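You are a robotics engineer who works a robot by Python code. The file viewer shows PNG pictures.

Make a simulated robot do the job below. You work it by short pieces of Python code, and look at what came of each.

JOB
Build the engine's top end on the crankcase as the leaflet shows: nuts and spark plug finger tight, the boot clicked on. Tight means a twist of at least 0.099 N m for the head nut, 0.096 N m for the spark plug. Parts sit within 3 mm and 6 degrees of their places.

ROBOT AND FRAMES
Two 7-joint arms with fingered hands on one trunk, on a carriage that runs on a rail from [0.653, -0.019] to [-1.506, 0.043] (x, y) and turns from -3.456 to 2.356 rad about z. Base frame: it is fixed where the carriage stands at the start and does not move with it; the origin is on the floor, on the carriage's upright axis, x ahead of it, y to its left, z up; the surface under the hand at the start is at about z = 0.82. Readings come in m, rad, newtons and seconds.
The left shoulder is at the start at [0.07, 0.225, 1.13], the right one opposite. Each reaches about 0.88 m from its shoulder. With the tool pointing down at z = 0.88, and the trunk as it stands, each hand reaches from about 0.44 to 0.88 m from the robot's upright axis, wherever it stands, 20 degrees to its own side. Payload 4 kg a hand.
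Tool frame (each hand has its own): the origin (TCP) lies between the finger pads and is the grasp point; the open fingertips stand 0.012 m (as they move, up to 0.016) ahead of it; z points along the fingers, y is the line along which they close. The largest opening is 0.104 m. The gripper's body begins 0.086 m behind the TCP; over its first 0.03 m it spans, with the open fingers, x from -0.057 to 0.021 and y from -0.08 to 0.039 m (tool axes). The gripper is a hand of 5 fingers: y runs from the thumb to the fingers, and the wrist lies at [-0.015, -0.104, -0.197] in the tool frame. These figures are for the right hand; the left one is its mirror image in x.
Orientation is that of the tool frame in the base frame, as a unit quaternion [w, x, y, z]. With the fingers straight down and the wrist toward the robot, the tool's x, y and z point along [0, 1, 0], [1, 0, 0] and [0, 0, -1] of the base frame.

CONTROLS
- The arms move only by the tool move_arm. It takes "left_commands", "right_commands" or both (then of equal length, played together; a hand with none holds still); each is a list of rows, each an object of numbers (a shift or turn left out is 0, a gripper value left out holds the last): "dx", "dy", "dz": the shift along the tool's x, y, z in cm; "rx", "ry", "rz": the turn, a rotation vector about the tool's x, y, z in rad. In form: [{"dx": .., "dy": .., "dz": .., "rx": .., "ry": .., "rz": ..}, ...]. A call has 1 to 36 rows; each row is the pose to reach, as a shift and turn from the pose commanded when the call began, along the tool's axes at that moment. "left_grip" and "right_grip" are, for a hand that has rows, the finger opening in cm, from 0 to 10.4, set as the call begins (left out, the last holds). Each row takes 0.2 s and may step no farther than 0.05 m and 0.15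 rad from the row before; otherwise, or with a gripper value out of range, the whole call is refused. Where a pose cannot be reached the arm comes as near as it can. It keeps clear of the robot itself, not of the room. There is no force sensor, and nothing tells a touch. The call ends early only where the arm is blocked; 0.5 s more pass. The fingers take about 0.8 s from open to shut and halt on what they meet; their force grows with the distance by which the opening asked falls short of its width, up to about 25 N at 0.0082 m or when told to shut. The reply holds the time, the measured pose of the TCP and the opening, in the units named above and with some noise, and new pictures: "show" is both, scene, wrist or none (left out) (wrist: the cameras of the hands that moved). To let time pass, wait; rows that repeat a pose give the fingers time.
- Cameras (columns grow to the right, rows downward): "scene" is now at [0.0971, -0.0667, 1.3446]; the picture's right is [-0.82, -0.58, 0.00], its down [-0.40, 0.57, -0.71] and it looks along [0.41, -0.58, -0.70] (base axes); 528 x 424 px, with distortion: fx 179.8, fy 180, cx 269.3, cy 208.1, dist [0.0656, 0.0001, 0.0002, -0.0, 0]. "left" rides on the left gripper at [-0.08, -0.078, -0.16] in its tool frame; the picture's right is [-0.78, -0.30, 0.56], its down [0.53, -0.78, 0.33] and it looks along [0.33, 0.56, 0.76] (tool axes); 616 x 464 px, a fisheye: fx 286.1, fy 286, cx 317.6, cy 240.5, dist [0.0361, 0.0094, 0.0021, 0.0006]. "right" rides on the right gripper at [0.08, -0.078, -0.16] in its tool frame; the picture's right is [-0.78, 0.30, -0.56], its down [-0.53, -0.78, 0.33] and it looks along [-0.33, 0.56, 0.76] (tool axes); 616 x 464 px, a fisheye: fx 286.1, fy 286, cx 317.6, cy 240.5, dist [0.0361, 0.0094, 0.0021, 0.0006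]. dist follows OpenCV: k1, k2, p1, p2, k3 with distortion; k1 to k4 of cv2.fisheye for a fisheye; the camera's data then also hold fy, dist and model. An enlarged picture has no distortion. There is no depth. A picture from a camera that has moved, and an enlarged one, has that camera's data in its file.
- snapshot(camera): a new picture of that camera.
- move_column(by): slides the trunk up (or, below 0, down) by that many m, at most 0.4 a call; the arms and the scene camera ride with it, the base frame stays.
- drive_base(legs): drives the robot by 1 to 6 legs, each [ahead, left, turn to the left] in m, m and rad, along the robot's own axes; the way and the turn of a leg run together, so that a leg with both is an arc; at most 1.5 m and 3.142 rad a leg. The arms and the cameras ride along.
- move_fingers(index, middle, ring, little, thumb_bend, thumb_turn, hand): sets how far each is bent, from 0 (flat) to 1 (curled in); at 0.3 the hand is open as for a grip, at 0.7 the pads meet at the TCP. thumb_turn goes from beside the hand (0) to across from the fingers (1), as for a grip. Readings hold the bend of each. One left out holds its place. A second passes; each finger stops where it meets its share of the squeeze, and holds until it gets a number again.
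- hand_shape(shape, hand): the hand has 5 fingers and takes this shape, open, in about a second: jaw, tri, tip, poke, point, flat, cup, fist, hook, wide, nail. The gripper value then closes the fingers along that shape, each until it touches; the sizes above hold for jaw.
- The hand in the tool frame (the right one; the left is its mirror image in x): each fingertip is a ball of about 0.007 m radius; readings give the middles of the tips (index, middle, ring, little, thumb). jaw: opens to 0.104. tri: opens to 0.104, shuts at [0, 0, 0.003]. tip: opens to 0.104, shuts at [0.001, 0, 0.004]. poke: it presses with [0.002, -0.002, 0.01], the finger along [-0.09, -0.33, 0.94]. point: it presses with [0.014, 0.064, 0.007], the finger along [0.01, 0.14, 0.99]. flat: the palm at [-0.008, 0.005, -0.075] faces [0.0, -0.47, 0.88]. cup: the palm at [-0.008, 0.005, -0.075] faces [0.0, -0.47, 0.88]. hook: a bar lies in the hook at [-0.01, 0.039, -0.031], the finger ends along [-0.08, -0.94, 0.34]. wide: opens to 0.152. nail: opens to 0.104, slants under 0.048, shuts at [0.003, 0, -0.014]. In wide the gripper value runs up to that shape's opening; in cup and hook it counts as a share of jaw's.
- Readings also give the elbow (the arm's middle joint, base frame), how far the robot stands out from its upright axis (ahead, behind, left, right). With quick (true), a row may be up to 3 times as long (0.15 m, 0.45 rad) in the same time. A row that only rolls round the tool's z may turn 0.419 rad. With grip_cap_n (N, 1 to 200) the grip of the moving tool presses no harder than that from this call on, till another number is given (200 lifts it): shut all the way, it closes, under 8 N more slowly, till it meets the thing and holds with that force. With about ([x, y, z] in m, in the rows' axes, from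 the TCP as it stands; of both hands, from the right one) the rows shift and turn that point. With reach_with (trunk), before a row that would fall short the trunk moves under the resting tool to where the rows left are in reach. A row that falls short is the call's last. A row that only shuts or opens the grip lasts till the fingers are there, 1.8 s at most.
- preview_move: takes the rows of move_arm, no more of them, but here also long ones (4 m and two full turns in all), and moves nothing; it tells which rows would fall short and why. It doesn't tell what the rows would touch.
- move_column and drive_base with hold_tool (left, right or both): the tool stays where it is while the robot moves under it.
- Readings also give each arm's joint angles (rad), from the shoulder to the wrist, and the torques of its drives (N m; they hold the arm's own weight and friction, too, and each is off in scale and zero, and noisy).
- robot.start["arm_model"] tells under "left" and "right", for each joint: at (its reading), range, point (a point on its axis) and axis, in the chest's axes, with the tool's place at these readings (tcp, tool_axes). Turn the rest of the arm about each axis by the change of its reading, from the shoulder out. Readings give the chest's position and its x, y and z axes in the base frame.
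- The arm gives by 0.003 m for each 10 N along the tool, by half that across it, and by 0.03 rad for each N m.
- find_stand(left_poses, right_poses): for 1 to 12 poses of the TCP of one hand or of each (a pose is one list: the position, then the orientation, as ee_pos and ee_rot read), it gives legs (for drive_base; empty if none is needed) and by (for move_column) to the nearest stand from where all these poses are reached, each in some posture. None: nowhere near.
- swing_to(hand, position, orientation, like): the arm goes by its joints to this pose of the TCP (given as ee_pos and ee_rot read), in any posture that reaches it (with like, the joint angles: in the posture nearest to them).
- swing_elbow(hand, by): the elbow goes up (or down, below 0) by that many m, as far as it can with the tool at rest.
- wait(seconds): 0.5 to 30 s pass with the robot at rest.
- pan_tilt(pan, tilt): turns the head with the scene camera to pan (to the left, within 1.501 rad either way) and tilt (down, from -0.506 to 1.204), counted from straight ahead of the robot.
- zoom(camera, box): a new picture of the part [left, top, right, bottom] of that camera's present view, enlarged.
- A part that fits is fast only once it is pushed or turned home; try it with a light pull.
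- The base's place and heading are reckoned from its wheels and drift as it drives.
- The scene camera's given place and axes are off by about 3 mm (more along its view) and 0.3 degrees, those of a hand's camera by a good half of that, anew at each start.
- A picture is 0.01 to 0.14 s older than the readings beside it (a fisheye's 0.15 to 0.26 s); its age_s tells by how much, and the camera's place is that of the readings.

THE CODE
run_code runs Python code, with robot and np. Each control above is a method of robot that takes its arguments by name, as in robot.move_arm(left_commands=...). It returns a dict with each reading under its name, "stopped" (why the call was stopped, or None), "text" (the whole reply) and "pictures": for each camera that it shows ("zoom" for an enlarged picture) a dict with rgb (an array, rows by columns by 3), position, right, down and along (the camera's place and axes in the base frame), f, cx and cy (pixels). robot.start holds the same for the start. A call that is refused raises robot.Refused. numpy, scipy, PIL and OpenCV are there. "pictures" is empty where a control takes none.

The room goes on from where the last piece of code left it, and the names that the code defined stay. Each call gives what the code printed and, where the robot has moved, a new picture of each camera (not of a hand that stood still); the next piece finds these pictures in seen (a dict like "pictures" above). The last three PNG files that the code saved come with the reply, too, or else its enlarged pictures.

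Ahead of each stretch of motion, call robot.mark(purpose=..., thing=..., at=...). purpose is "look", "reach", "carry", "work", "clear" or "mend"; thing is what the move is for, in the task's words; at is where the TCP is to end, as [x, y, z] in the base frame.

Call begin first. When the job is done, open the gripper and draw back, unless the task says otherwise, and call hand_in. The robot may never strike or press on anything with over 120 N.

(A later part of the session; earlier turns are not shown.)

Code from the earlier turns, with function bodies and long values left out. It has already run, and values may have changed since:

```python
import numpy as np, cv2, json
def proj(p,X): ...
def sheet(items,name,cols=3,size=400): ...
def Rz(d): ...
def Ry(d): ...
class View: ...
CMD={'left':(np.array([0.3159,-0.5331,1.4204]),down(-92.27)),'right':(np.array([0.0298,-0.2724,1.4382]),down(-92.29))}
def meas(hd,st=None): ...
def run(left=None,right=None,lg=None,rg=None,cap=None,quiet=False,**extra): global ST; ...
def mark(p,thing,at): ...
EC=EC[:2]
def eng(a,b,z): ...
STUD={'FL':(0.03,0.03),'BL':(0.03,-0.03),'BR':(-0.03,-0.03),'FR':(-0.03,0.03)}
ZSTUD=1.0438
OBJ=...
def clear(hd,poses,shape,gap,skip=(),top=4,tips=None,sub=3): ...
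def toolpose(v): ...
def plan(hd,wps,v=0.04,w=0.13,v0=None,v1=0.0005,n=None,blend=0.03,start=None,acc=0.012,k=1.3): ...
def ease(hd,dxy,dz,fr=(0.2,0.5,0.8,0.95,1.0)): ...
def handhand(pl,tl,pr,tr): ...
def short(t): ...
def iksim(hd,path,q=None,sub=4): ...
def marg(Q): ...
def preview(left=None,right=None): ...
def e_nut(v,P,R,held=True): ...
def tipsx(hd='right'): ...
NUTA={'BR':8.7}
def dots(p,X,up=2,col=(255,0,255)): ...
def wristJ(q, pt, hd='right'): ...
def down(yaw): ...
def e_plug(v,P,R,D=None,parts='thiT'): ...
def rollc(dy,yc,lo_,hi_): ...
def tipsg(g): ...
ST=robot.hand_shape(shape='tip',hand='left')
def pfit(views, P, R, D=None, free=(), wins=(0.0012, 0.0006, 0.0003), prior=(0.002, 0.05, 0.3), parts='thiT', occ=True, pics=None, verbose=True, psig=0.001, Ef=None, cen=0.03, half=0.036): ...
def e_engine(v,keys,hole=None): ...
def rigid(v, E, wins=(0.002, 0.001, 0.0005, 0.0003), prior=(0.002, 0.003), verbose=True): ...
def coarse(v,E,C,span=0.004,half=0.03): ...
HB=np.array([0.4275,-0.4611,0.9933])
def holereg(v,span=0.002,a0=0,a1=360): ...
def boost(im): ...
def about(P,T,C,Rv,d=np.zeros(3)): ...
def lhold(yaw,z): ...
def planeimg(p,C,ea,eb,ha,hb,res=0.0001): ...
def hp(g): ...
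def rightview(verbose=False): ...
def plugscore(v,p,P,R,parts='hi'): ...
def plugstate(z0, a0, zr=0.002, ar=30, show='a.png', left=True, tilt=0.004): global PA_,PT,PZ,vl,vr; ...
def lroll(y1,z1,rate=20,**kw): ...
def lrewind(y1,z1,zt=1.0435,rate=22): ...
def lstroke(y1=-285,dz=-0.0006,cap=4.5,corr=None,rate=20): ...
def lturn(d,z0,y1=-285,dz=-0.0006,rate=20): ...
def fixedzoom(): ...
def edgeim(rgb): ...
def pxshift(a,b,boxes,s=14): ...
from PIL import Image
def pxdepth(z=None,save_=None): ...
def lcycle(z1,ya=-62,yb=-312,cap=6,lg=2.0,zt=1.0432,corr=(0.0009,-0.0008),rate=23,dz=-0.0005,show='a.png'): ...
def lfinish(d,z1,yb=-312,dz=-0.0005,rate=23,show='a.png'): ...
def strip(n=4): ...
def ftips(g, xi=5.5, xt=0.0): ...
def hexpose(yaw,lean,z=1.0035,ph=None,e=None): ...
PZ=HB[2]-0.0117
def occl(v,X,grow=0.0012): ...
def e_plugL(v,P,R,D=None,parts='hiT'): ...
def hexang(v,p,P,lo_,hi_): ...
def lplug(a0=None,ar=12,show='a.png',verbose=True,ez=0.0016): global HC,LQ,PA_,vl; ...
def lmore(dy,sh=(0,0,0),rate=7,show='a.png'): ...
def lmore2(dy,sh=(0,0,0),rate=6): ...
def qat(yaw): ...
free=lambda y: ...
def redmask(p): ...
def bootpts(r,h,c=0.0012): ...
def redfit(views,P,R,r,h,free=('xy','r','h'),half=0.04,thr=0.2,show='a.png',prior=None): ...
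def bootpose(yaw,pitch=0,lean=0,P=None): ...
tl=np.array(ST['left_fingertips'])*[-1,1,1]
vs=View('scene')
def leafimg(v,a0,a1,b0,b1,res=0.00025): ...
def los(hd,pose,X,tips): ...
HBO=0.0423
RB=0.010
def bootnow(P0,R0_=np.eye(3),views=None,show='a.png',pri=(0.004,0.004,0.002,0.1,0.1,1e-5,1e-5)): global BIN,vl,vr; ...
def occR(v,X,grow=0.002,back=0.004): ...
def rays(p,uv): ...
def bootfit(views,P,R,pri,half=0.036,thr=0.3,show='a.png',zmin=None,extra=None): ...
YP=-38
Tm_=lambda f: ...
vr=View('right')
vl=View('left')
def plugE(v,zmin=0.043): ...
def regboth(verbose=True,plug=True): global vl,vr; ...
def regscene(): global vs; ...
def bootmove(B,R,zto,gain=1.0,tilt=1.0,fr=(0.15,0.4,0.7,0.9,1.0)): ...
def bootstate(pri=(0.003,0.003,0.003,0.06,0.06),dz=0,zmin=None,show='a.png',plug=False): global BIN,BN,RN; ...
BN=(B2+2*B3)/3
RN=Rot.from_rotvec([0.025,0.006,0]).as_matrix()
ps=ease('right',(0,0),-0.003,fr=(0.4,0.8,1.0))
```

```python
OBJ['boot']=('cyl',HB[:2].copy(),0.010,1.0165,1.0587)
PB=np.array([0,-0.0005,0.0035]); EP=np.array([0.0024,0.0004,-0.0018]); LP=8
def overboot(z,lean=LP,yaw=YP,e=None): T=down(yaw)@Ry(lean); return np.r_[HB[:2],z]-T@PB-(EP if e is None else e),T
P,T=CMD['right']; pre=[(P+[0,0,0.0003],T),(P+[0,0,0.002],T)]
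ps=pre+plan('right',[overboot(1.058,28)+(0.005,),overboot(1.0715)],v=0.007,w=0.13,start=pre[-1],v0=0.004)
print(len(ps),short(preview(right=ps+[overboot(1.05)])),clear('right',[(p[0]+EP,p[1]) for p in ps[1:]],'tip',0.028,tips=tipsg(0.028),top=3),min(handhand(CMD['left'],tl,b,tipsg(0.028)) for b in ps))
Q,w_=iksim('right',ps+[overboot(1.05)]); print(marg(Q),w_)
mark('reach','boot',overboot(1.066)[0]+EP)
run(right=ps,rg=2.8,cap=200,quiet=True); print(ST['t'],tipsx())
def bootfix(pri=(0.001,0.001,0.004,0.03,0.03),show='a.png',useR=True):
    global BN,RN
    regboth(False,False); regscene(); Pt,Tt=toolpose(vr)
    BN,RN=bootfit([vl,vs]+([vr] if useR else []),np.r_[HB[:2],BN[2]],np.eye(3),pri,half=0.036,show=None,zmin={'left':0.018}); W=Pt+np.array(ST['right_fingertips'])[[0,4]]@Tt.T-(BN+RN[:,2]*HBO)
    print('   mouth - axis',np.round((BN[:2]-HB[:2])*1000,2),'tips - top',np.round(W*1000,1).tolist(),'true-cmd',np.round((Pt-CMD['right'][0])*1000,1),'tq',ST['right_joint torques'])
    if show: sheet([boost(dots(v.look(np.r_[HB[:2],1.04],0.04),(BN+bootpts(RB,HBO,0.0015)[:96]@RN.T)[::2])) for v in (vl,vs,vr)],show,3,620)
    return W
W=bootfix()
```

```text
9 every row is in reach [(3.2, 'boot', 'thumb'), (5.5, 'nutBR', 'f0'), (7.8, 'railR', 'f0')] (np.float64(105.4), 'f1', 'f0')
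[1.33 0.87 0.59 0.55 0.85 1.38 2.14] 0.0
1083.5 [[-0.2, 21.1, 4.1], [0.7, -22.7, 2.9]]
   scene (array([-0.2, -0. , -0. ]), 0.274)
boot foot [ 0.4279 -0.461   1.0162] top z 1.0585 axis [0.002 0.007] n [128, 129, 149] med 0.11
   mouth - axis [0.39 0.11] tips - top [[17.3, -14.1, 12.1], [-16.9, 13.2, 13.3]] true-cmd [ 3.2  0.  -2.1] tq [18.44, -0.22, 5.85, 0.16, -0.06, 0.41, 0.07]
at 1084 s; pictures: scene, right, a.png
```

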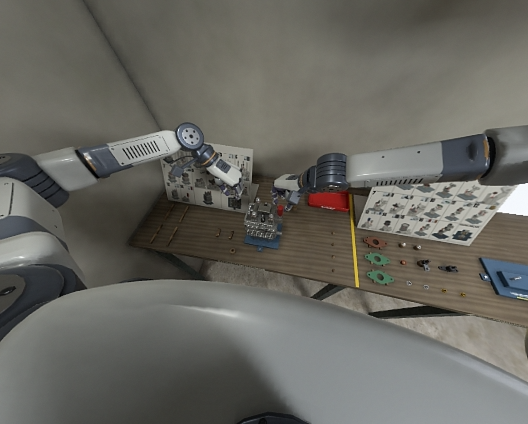

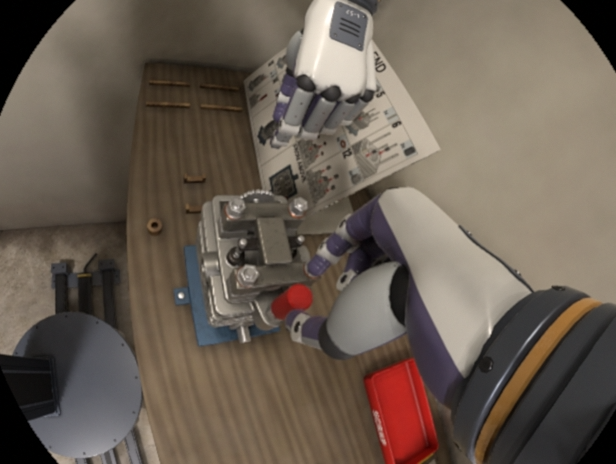

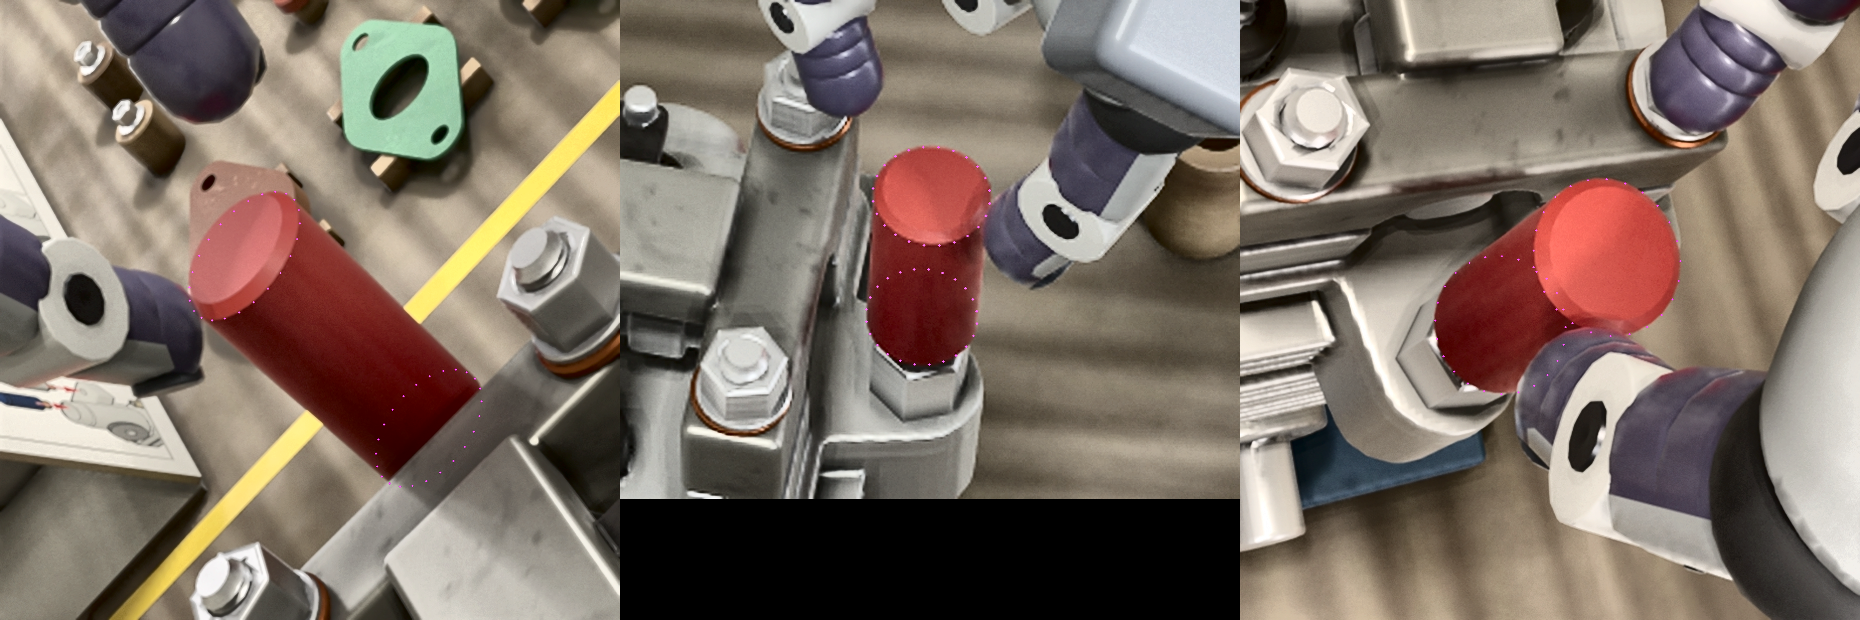

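```python
TQR=np.array(ST['right_joint torques']); ZC=CMD['right'][0][2]-(W[:,2].mean()-0.007)
def fzR():
    q=np.array(ST['right_joint angles']); J=wristJ(q,np.array([0,0,0.009])); d=np.array(ST['right_joint torques'])-TQR; w=np.array([.3,.3,.4,.5,1,1,1])
    return np.round(meas('right')[1]@np.linalg.lstsq(J[:,:3]*w[:,None],-d*w,rcond=None)[0],1)
P,T=CMD['right']; zs=[P[2]-0.0005,P[2]-0.002,ZC+0.0005,ZC-0.002,ZC-0.0045,ZC-0.007]
mark('work','boot',np.r_[P[:2],zs[-1]]+EP)
run(right=[(np.r_[P[:2]+[-0.0002,0.0002],z],T) for z in zs],rg=0,quiet=True); print(ST['t'],tipsx(),'force',fzR())
W=bootfix(useR=False)
```

```text
1086.1 [[2.8, 1.1, 2.5], [-4.9, -3.6, 0.9]] force [-0.8  2.1 13.6]
   scene (array([-0. ,  0.1, -0.1]), 0.276)
boot foot [ 0.4275 -0.4618  1.0143] top z 1.0566 axis [0.003 0.021] n [79, 98] med 0.17
   mouth - axis [-0.02 -0.66] tips - top [[3.9, 4.3, 10.4], [-4.6, 1.0, 10.9]] true-cmd [3.7 3.7 5. ] tq [13.51, 0.36, 0.87, -0.86, -0.24, -0.8, -0.32]
at 1086 s; pictures: scene, right, a.png
```

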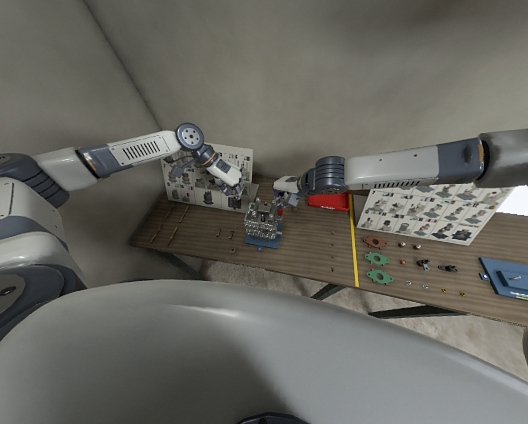

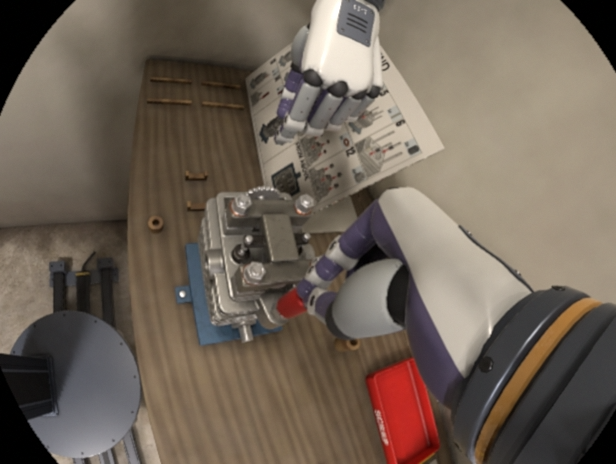

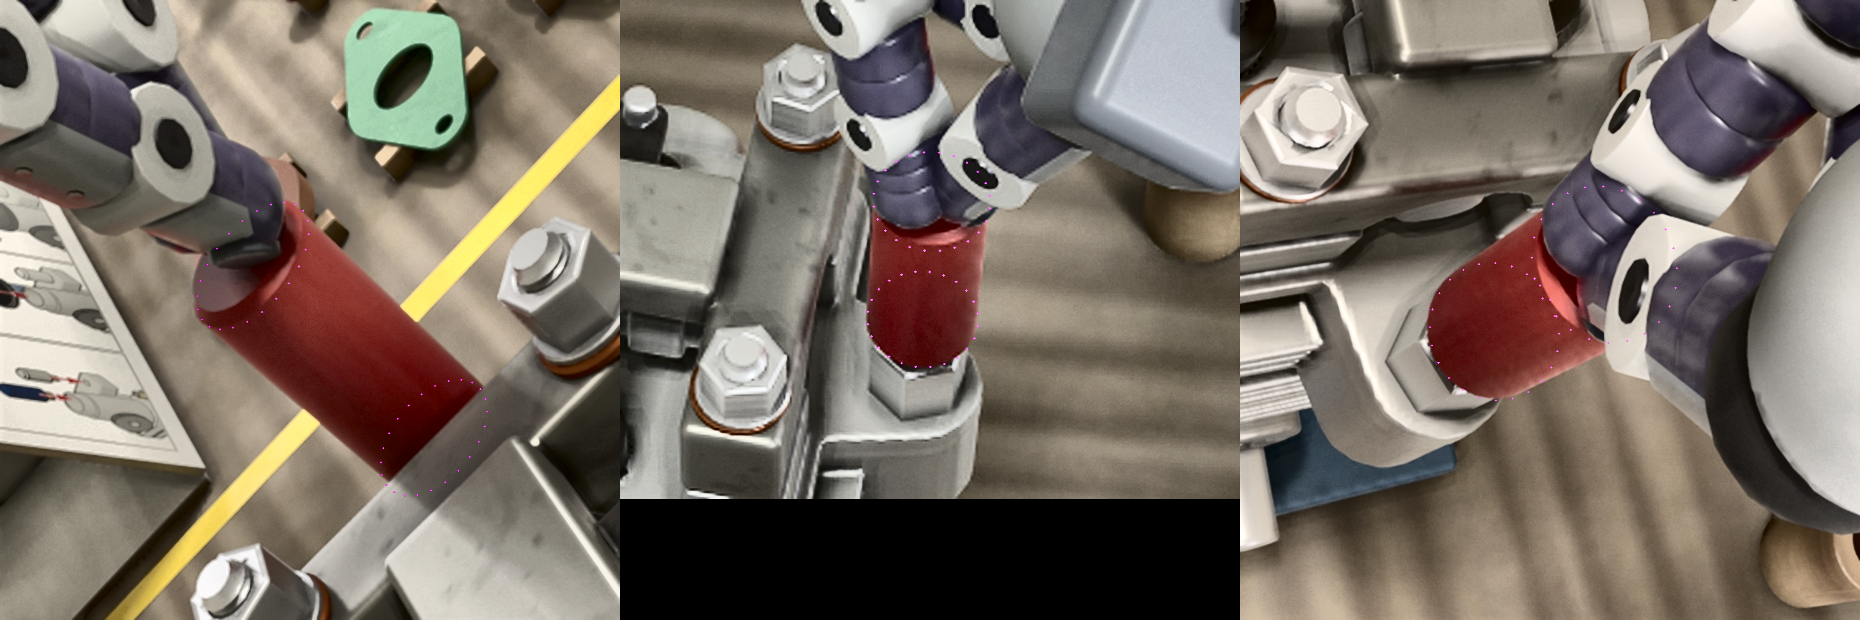

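```python
_b=vl.w(vl.base); _uv=proj(_b,np.r_[HB[:2],1.045][None])[0]; BOXL=[float(a) for a in (_uv[0]-38,_uv[1]-38,_uv[0]+38,_uv[1]+38)]
def zl(): return robot.zoom(camera='left',box=BOXL)['pictures']['zoom']['rgb']
ZL=[zl()]
P,T=CMD['right']
run(right=[(P+[-0.0003,-0.0008,-0.002],T),(P+[-0.0005,-0.0015,-0.0045],T)],quiet=True); print(ST['t'],tipsx(),'force',fzR())
ZL.append(zl()); W=bootfix(useR=False); Image.fromarray(np.hstack([boost(a) for a in ZL])).save('b.png')
```

```text
1086.8 [[2.8, 1.1, 2.5], [-3.6, -2.9, 0.7]] force [-5.6  6.3 25. ]
   scene (array([-0. ,  0.3, -0.2]), 0.276)
boot foot [ 0.4275 -0.4618  1.0143] top z 1.0566 axis [0.002 0.02 ] n [90, 96] med 0.19
   mouth - axis [-0.02 -0.68] tips - top [[4.2, 4.2, 10.3], [-3.0, 1.4, 11.2]] true-cmd [4.4 5.  9.4] tq [9.85, -0.68, -1.26, -2.72, -0.46, -1.32, -0.57]
at 1087 s; pictures: scene, a.png, b.png
```

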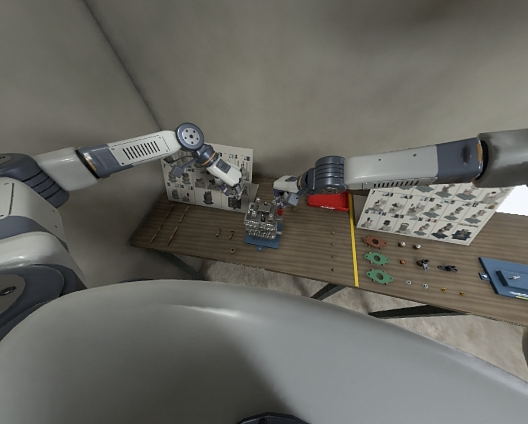

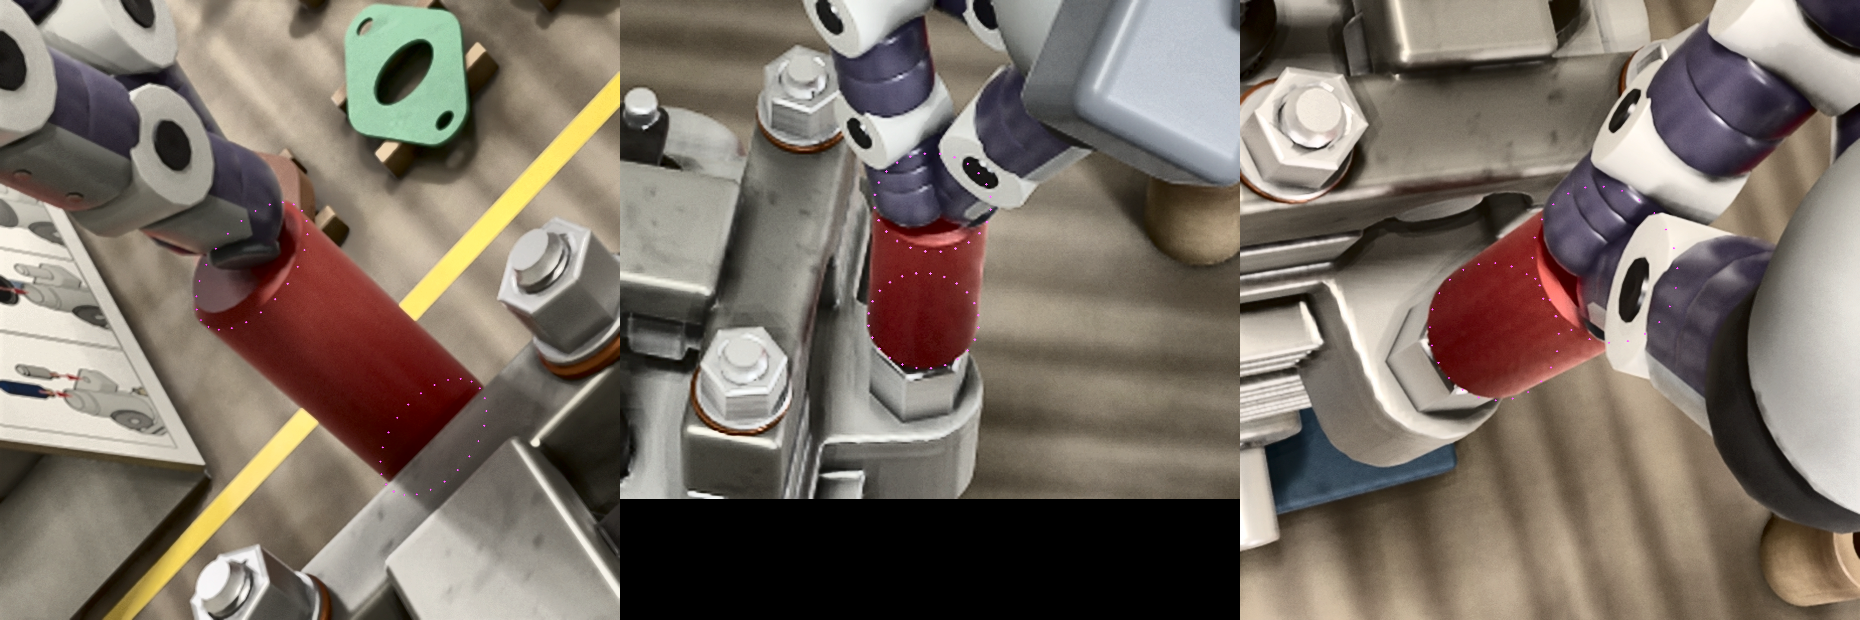

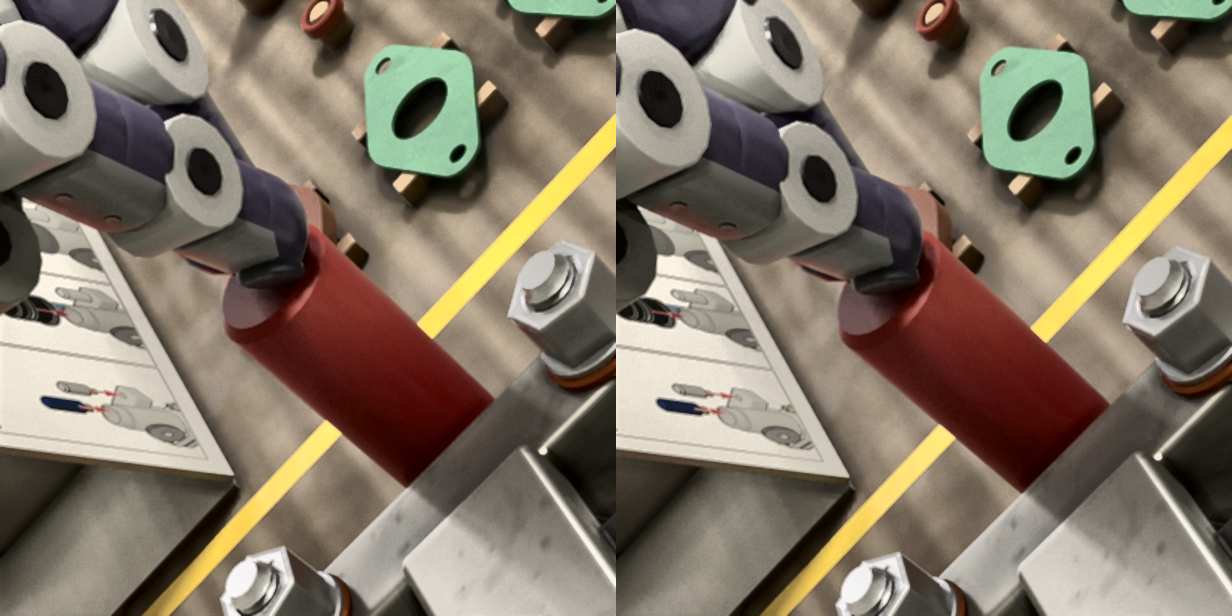

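```python
OBJ['boot']=('cyl',HB[:2].copy(),0.010,1.0143,1.0566)
P,T=CMD['right']; Pu=overboot(1.0705)[0]
mark('reach','boot',overboot(1.0485)[0]+EP)
run(right=[(P+(Pu-P)*f,T) for f in (0.3,0.65,0.9,1.0)],quiet=True); print(ST['t'],tipsx(),fzR())
ZL.append(zl())
ps=[overboot(z) for z in (1.0705,1.069,1.063,1.056,1.051,1.049)]
print(clear('right',[(p[0]+EP,p[1]) for p in ps],'tip',0.028,tips=tipsg(0.028),top=3))
run(right=ps,rg=2.9,quiet=True); print(ST['t'],tipsx()); W=bootfix(); ZL.append(zl())
```

```text
1088.0 [[3.8, -8.1, 0.0], [-6.9, 3.4, -0.5]] [ 0.1  0.2 -0.4]
[(3.5, 'boot', 'thumb'), (7.7, 'nutBR', 'f0'), (10.5, 'studBR', 'f0')]
1090.4 [[1.2, 21.9, 3.6], [-0.5, -22.1, 3.3]]
   scene (array([-0.2,  0.3, -0.2]), 0.254)
boot foot [ 0.4274 -0.461   1.0155] top z 1.0578 axis [0.01  0.003] n [69, 109, 134] med 0.10
   mouth - axis [-0.11  0.09] tips - top [[19.4, -13.6, -7.0], [-16.5, 11.9, -6.7]] true-cmd [ 3.7 -0.3  0. ] tq [18.59, 0.14, 5.39, 0.76, -0.16, 0.44, 0.13]
at 1090 s; pictures: scene, right, left, a.png
```

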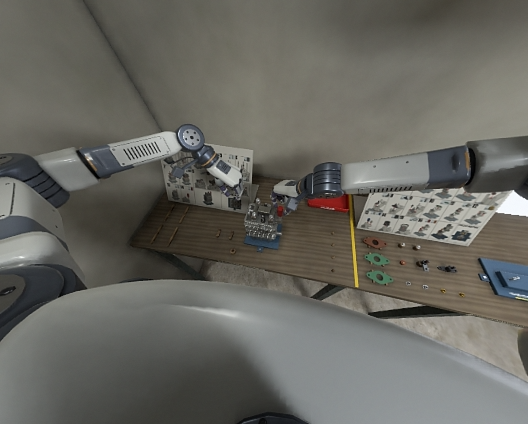

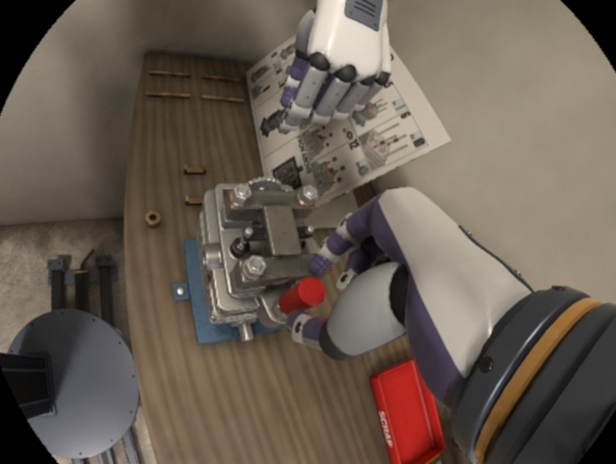

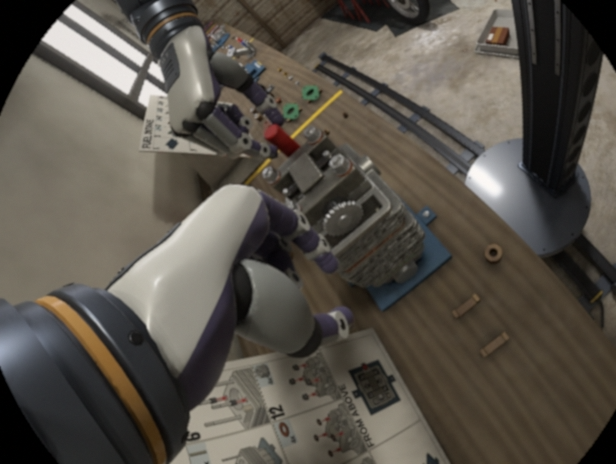

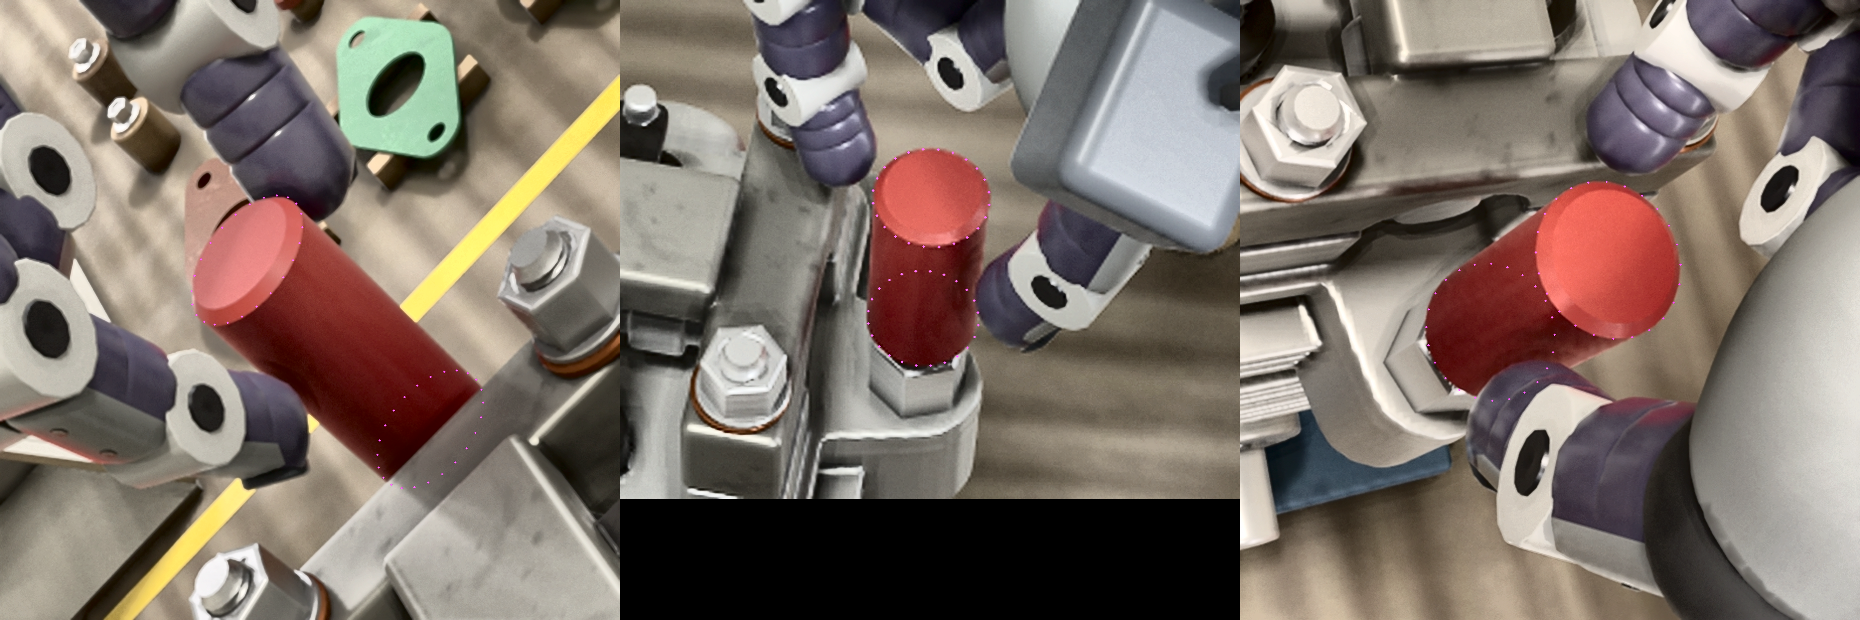

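```python
P,T=CMD['right']; d=np.r_[-W[:,:2].mean(0)*0.6,0]
mark('work','boot',P+EP+[0,0,0.004])
run(right=[(P+d,T)]*5,rg=0,cap=3.5,quiet=True); print(ST['t'],tipsx(),ST['right_finger_gap']); TQR=np.array(ST['right_joint torques']); ZL.append(zl())
P,T=CMD['right']
run(right=[(P+[0,0,z],T) for z in (0.001,0.0025,0.004,0.005)],quiet=True); print(ST['t'],tipsx(),fzR()); ZL.append(zl())
W=bootfix(); Image.fromarray(np.hstack([boost(a[180:560,180:616]) for a in (ZL[1],ZL[3],ZL[4],ZL[5])])).save('b.png')
```

```text
1091.9 [[-0.6, 14.2, 5.0], [0.4, -16.3, 2.9]] 0.0145
1093.1 [[1.2, 14.8, 3.6], [0.4, -16.3, 2.9]] [-0.5  0.5 -3.9]
   scene (array([-0.1,  0.3, -0.2]), 0.261)
boot foot [ 0.4275 -0.461   1.0153] top z 1.0576 axis [0.007 0.001] n [79, 96, 122] med 0.12
   mouth - axis [-0.04  0.06] tips - top [[12.6, -8.3, -5.8], [-12.6, 10.0, -5.1]] true-cmd [ 3.3  0.1 -4. ] tq [20.24, -0.43, 6.31, 0.69, -0.07, 0.83, 0.08]
at 1093 s; pictures: scene, right, a.png, b.png
```

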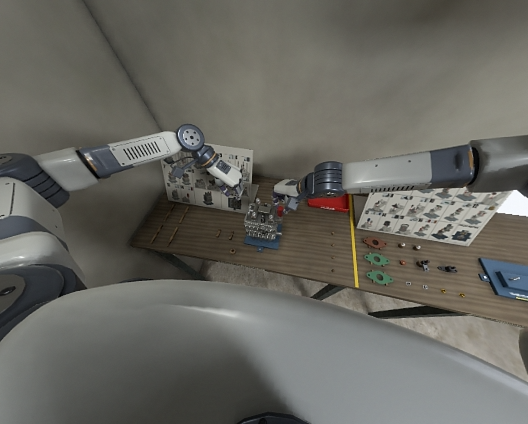

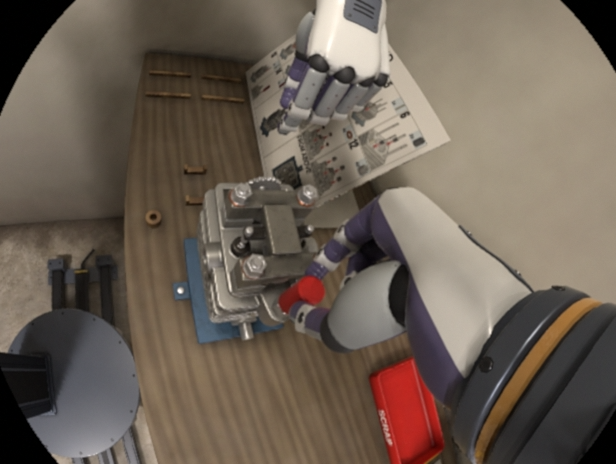

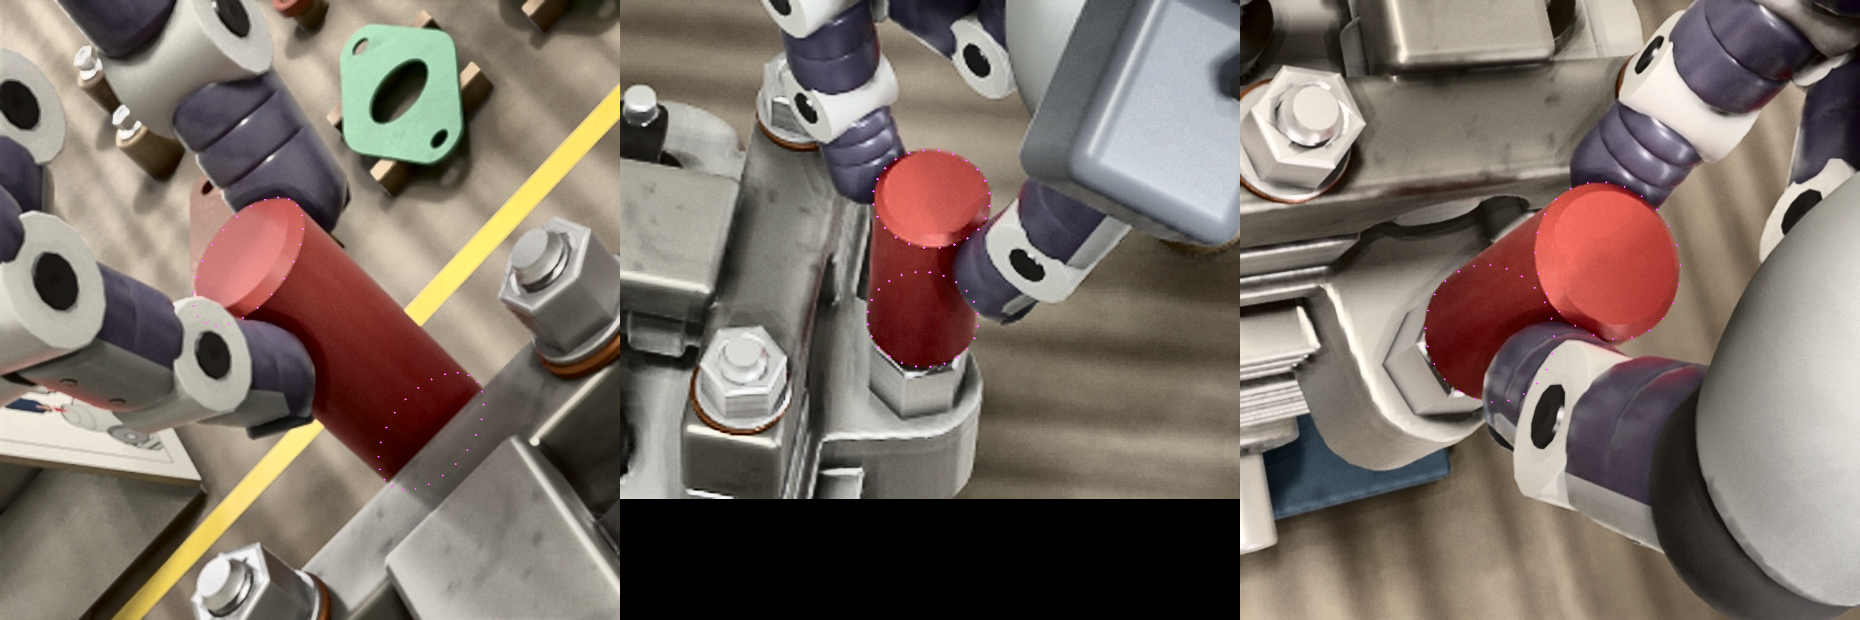

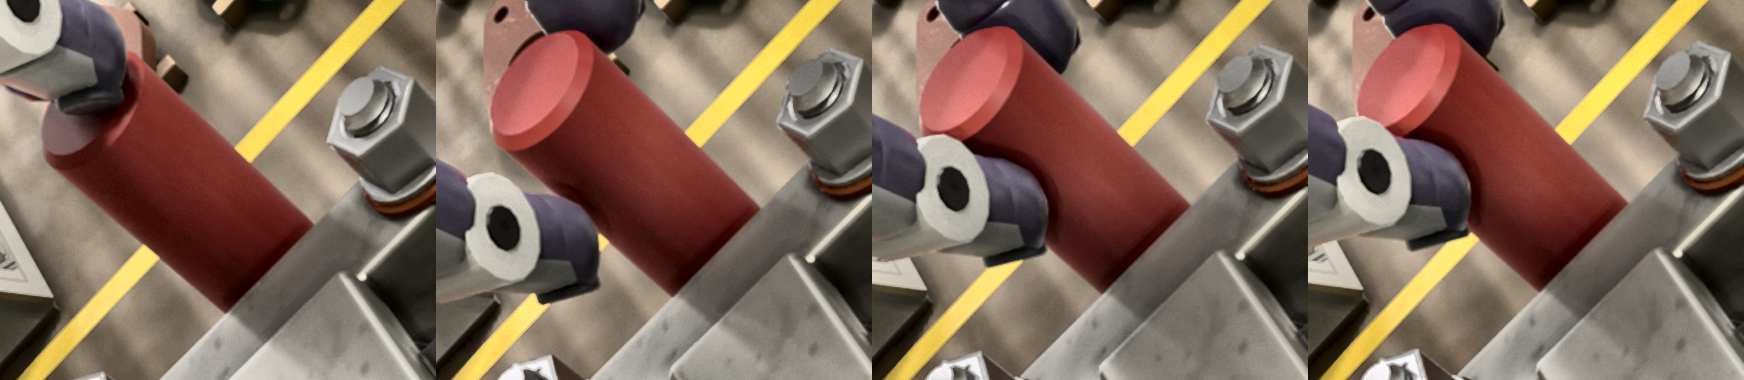

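```python
P,T=CMD['right']; RF=(np.array([0.285,-0.50,1.07]),down(-25)); LF=(np.array([0.70,-0.455,1.09]),down(165))
pre=[(P-[0,0,0.001],T),(P+[0,0,0.002],T)]
psr=pre+plan('right',[(P+[0,0,0.035],T,0.02),(np.array([0.37,-0.48,1.10]),down(-32)@Ry(4),0.04),RF],v=0.028,w=0.1,start=pre[-1],v0=0.006,acc=0.005)
psl=[CMD['left']]*2+plan('left',[LF],v=0.018,w=0.08,n=len(psr)-2)
print(len(psr),len(psl),short(preview(left=psl,right=psr)),clear('right',[(p[0]+EP,p[1]) for p in psr[1:]],'tip',0.04,tips=tipsg(0.04),top=3),clear('left',psl,'tip',0.04,tips=tipsg(0.04),top=2))
mark('clear','boot',RF[0])
run(left=psl,right=psr,lg=4.0,rg=4.0,cap=200); print(ST['left_shape'],ST['right_shape'])
```

```text
14 14 every row is in reach [(9.4, 'nutBR', 'f0'), (9.5, 'boot', 'f0'), (9.9, 'studBR', 'f0')] [(35.4, 'sprocket', 'f0'), (47.0, 'headtop', 'f0')]
t 1096.3
left at [ 0.7018 -0.4555  1.0919] err mm [ 1.8 -0.5  1.9] rot mrad [1.6 1.2 0.8] gap 0.0386 q [1.15, 1.281, -1.3, 1.766, 2.073, -1.332, -1.431] elbow [0.9373, -0.2103, 1.3282] chest z 1.3682
right at [ 0.2874 -0.5001  1.0687] err mm [ 2.4 -0.1 -1.3] rot mrad [ 2.8 -0.6 -5.6] gap 0.0384 q [1.78, 0.752, -2.166, 1.927, 1.621, -0.454, -0.082] elbow [-0.0552, -0.3196, 1.409] chest z 1.3682
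  > left joints allow a turn about the tool's z of: [2.094, -3.665]
  > right joints allow a turn about the tool's z of: [0.0, 0.0]
tip tip
at 1096 s; pictures: scene, right, left
```

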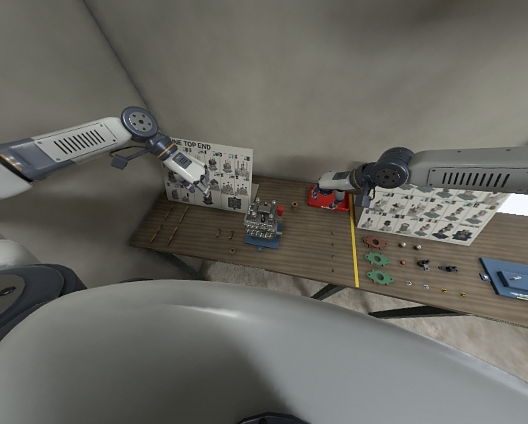

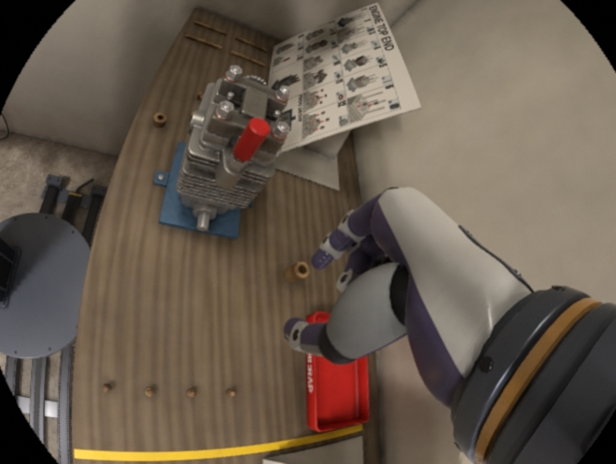

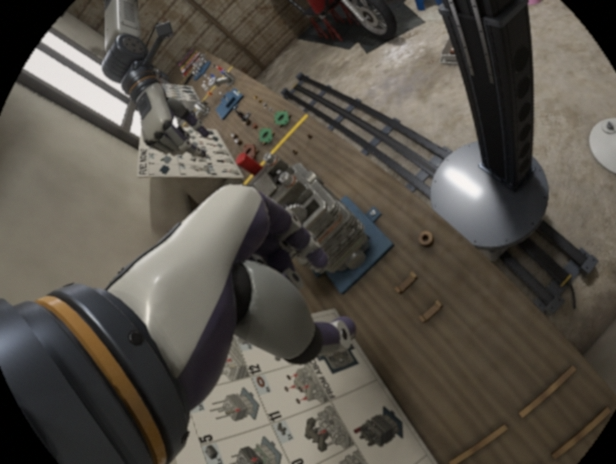

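```python
vr=View('right'); print(coarse(vr,e_engine(vr,['FR']),eng(*STUD['FR'],ZSTUD-0.006),span=0.006,half=0.022)); rigid(vr,e_engine(vr,['FR','BR','FL','BL']),wins=(0.001,0.0006,0.0003),prior=(0.002,0.002)); regscene()
BN,RN=bootfit([vr,vs],np.r_[HB[:2],1.015],np.eye(3),(0.001,0.001,0.004,0.03,0.03),show=None)
def e_low(v,P,R,D=None,parts='h'):
    E,ok=e_plug(v,P,R,D,'h'); return E,ok&np.array([e[0][2]<0.025 for e in E])
Pp,Rp,_,pics=pfit([vr,vs],np.r_[HB[:2],PZ],Rz(-9.5),wins=(0.0008,0.0005,0.0003),prior=([0.0003,0.0003,0.001],0.002,0.1),parts='h',Ef=e_low,cen=0.02); print('plug depth %.2f'%((HB[2]-Pp[2])*1000),'expected angle',(-9.5)%60)
for kk in ('FR','BR','FL','BL'):
    Pk=eng(*STUD[kk],ZSTUD-0.0131); Pn,Rn=edgefitv([vr],Pk,Rz(NUTA[kk]),lambda v,P,R:e_nut(v,P,R,False),wins=(0.0006,0.0004,0.0003),prior=([0.0005,0.0005,0.0005],[0.002,0.002,0.15]),occ=False,half=0.016,tile=0.016,verbose=False)
    print(kk,'angle',round(np.degrees(np.arctan2(Rn[1,0],Rn[0,0])),1),'stored',round(NUTA[kk],1),'off',np.round((Pn-Pk)*1000,1))
sheet([boost(vr.look(np.r_[EC[:2],0.95]+[-0.02,0,0],0.135)['rgb']),boost(vs.look(np.r_[EC[:2],0.96],0.14)['rgb'])],'a.png',2,900)
sheet([boost(vr.look(HB+[0,0,0.025],0.05)['rgb'])],'b.png',1,800)
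```

```text
(array([-0.3, -0.9, -0.2]), 0.392)
  right rigid 610 [ 0.82 -0.94 -1.15 -0.07 -0.53  3.83] med 0.092
   scene (array([0.1, 0. , 0. ]), 0.289)
boot foot [ 0.4273 -0.4609  1.0152] top z 1.0575 axis [0.01  0.001] n [256, 153] med 0.12
fit [('right', 44, 0.024), ('scene', 44, 0.026)] foot [ 0.4277 -0.4609  0.9816] axis [-0. -0.  1.] angle 50.6 {}
plug depth 11.72 expected angle 50.5
FR angle 44.4 stored 43.7 off [-0.4  0.1  0.4]
BR angle 18.1 stored 16.6 off [-0.7  0.5  0.7]
FL angle 33.6 stored 32.7 off [ 0.3 -0.1 -0.2]
BL angle 15.8 stored 15.7 off [-1.7  0.7  1. ]
at 1096 s; pictures: a.png, b.png
```

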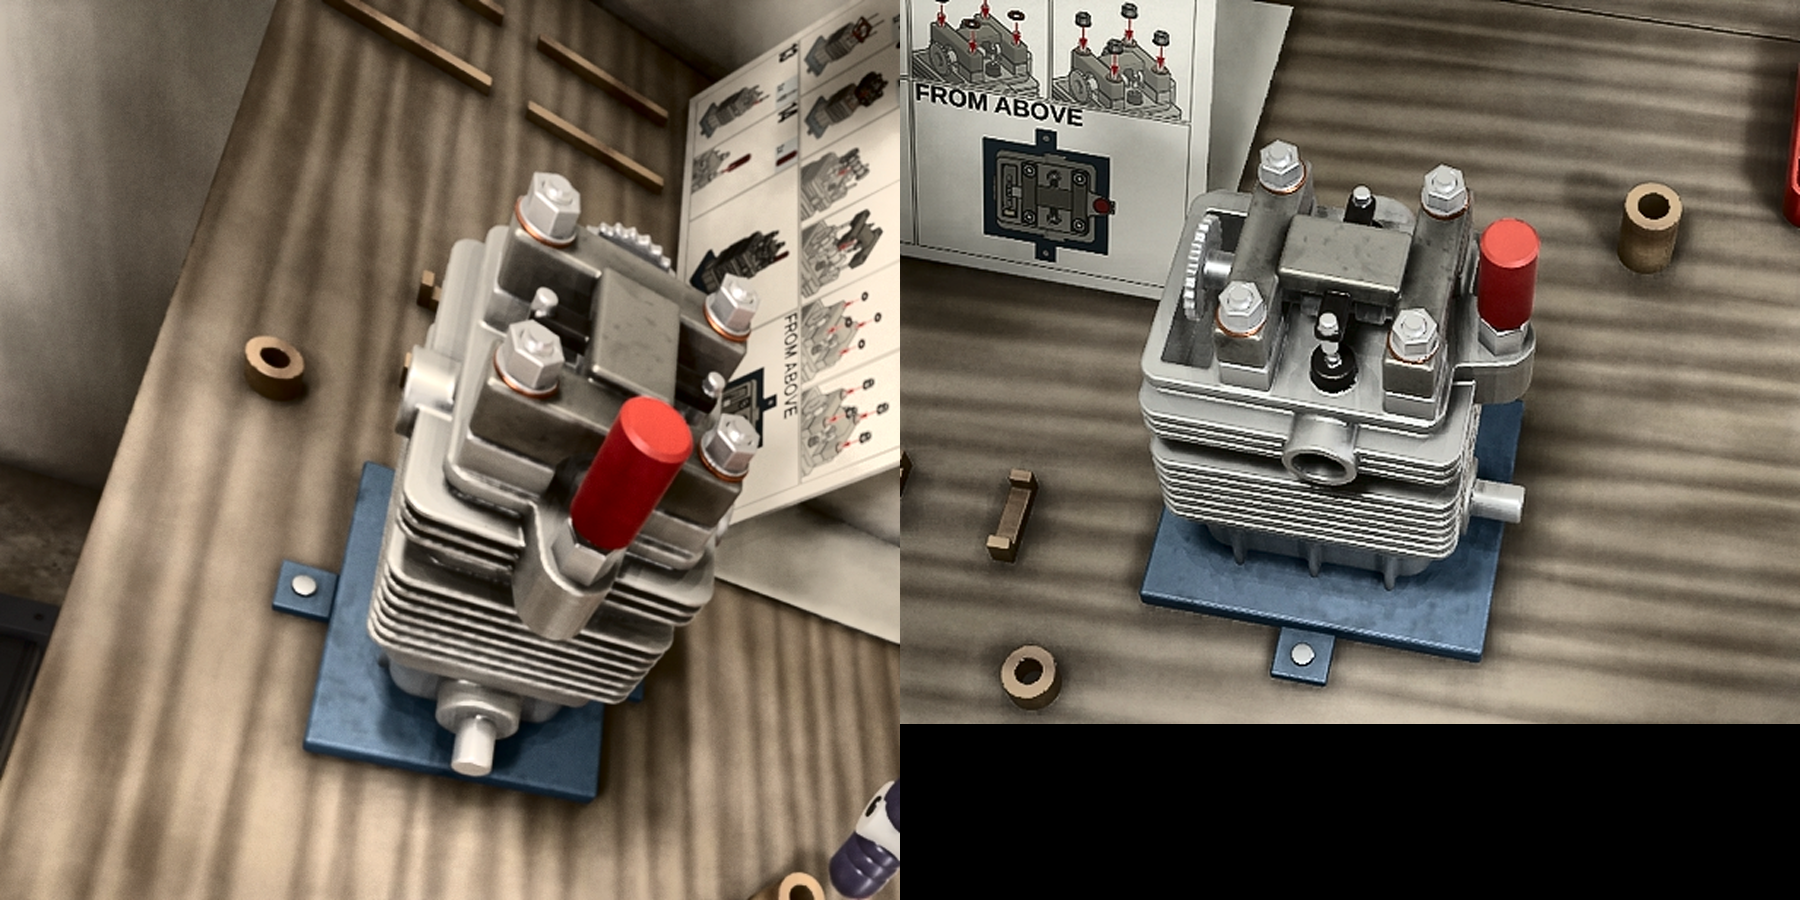

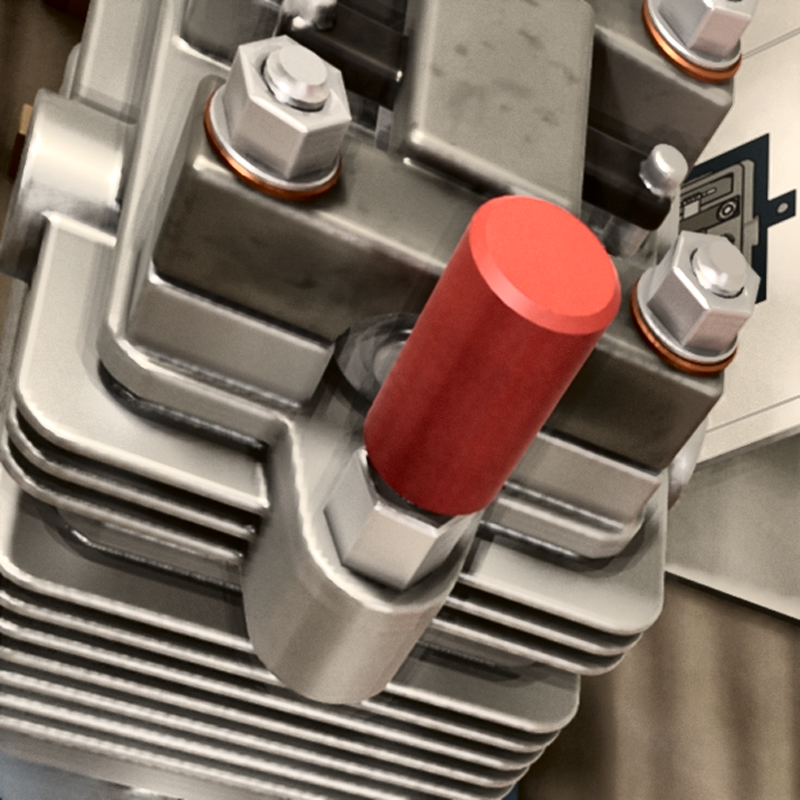

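```python
a=robot.zoom(camera='scene',box=[120,130,370,300])['pictures']['zoom']['rgb']; b=robot.zoom(camera='scene',box=[330,160,528,320])['pictures']['zoom']['rgb']
Image.fromarray(cv2.resize(boost(a),None,fx=2.6,fy=2.6,interpolation=cv2.INTER_CUBIC)).save('a.png'); Image.fromarray(cv2.resize(boost(b),None,fx=2,fy=2,interpolation=cv2.INTER_CUBIC)).save('b.png')
```

```text
at 1096 s; pictures: a.png, b.png
```

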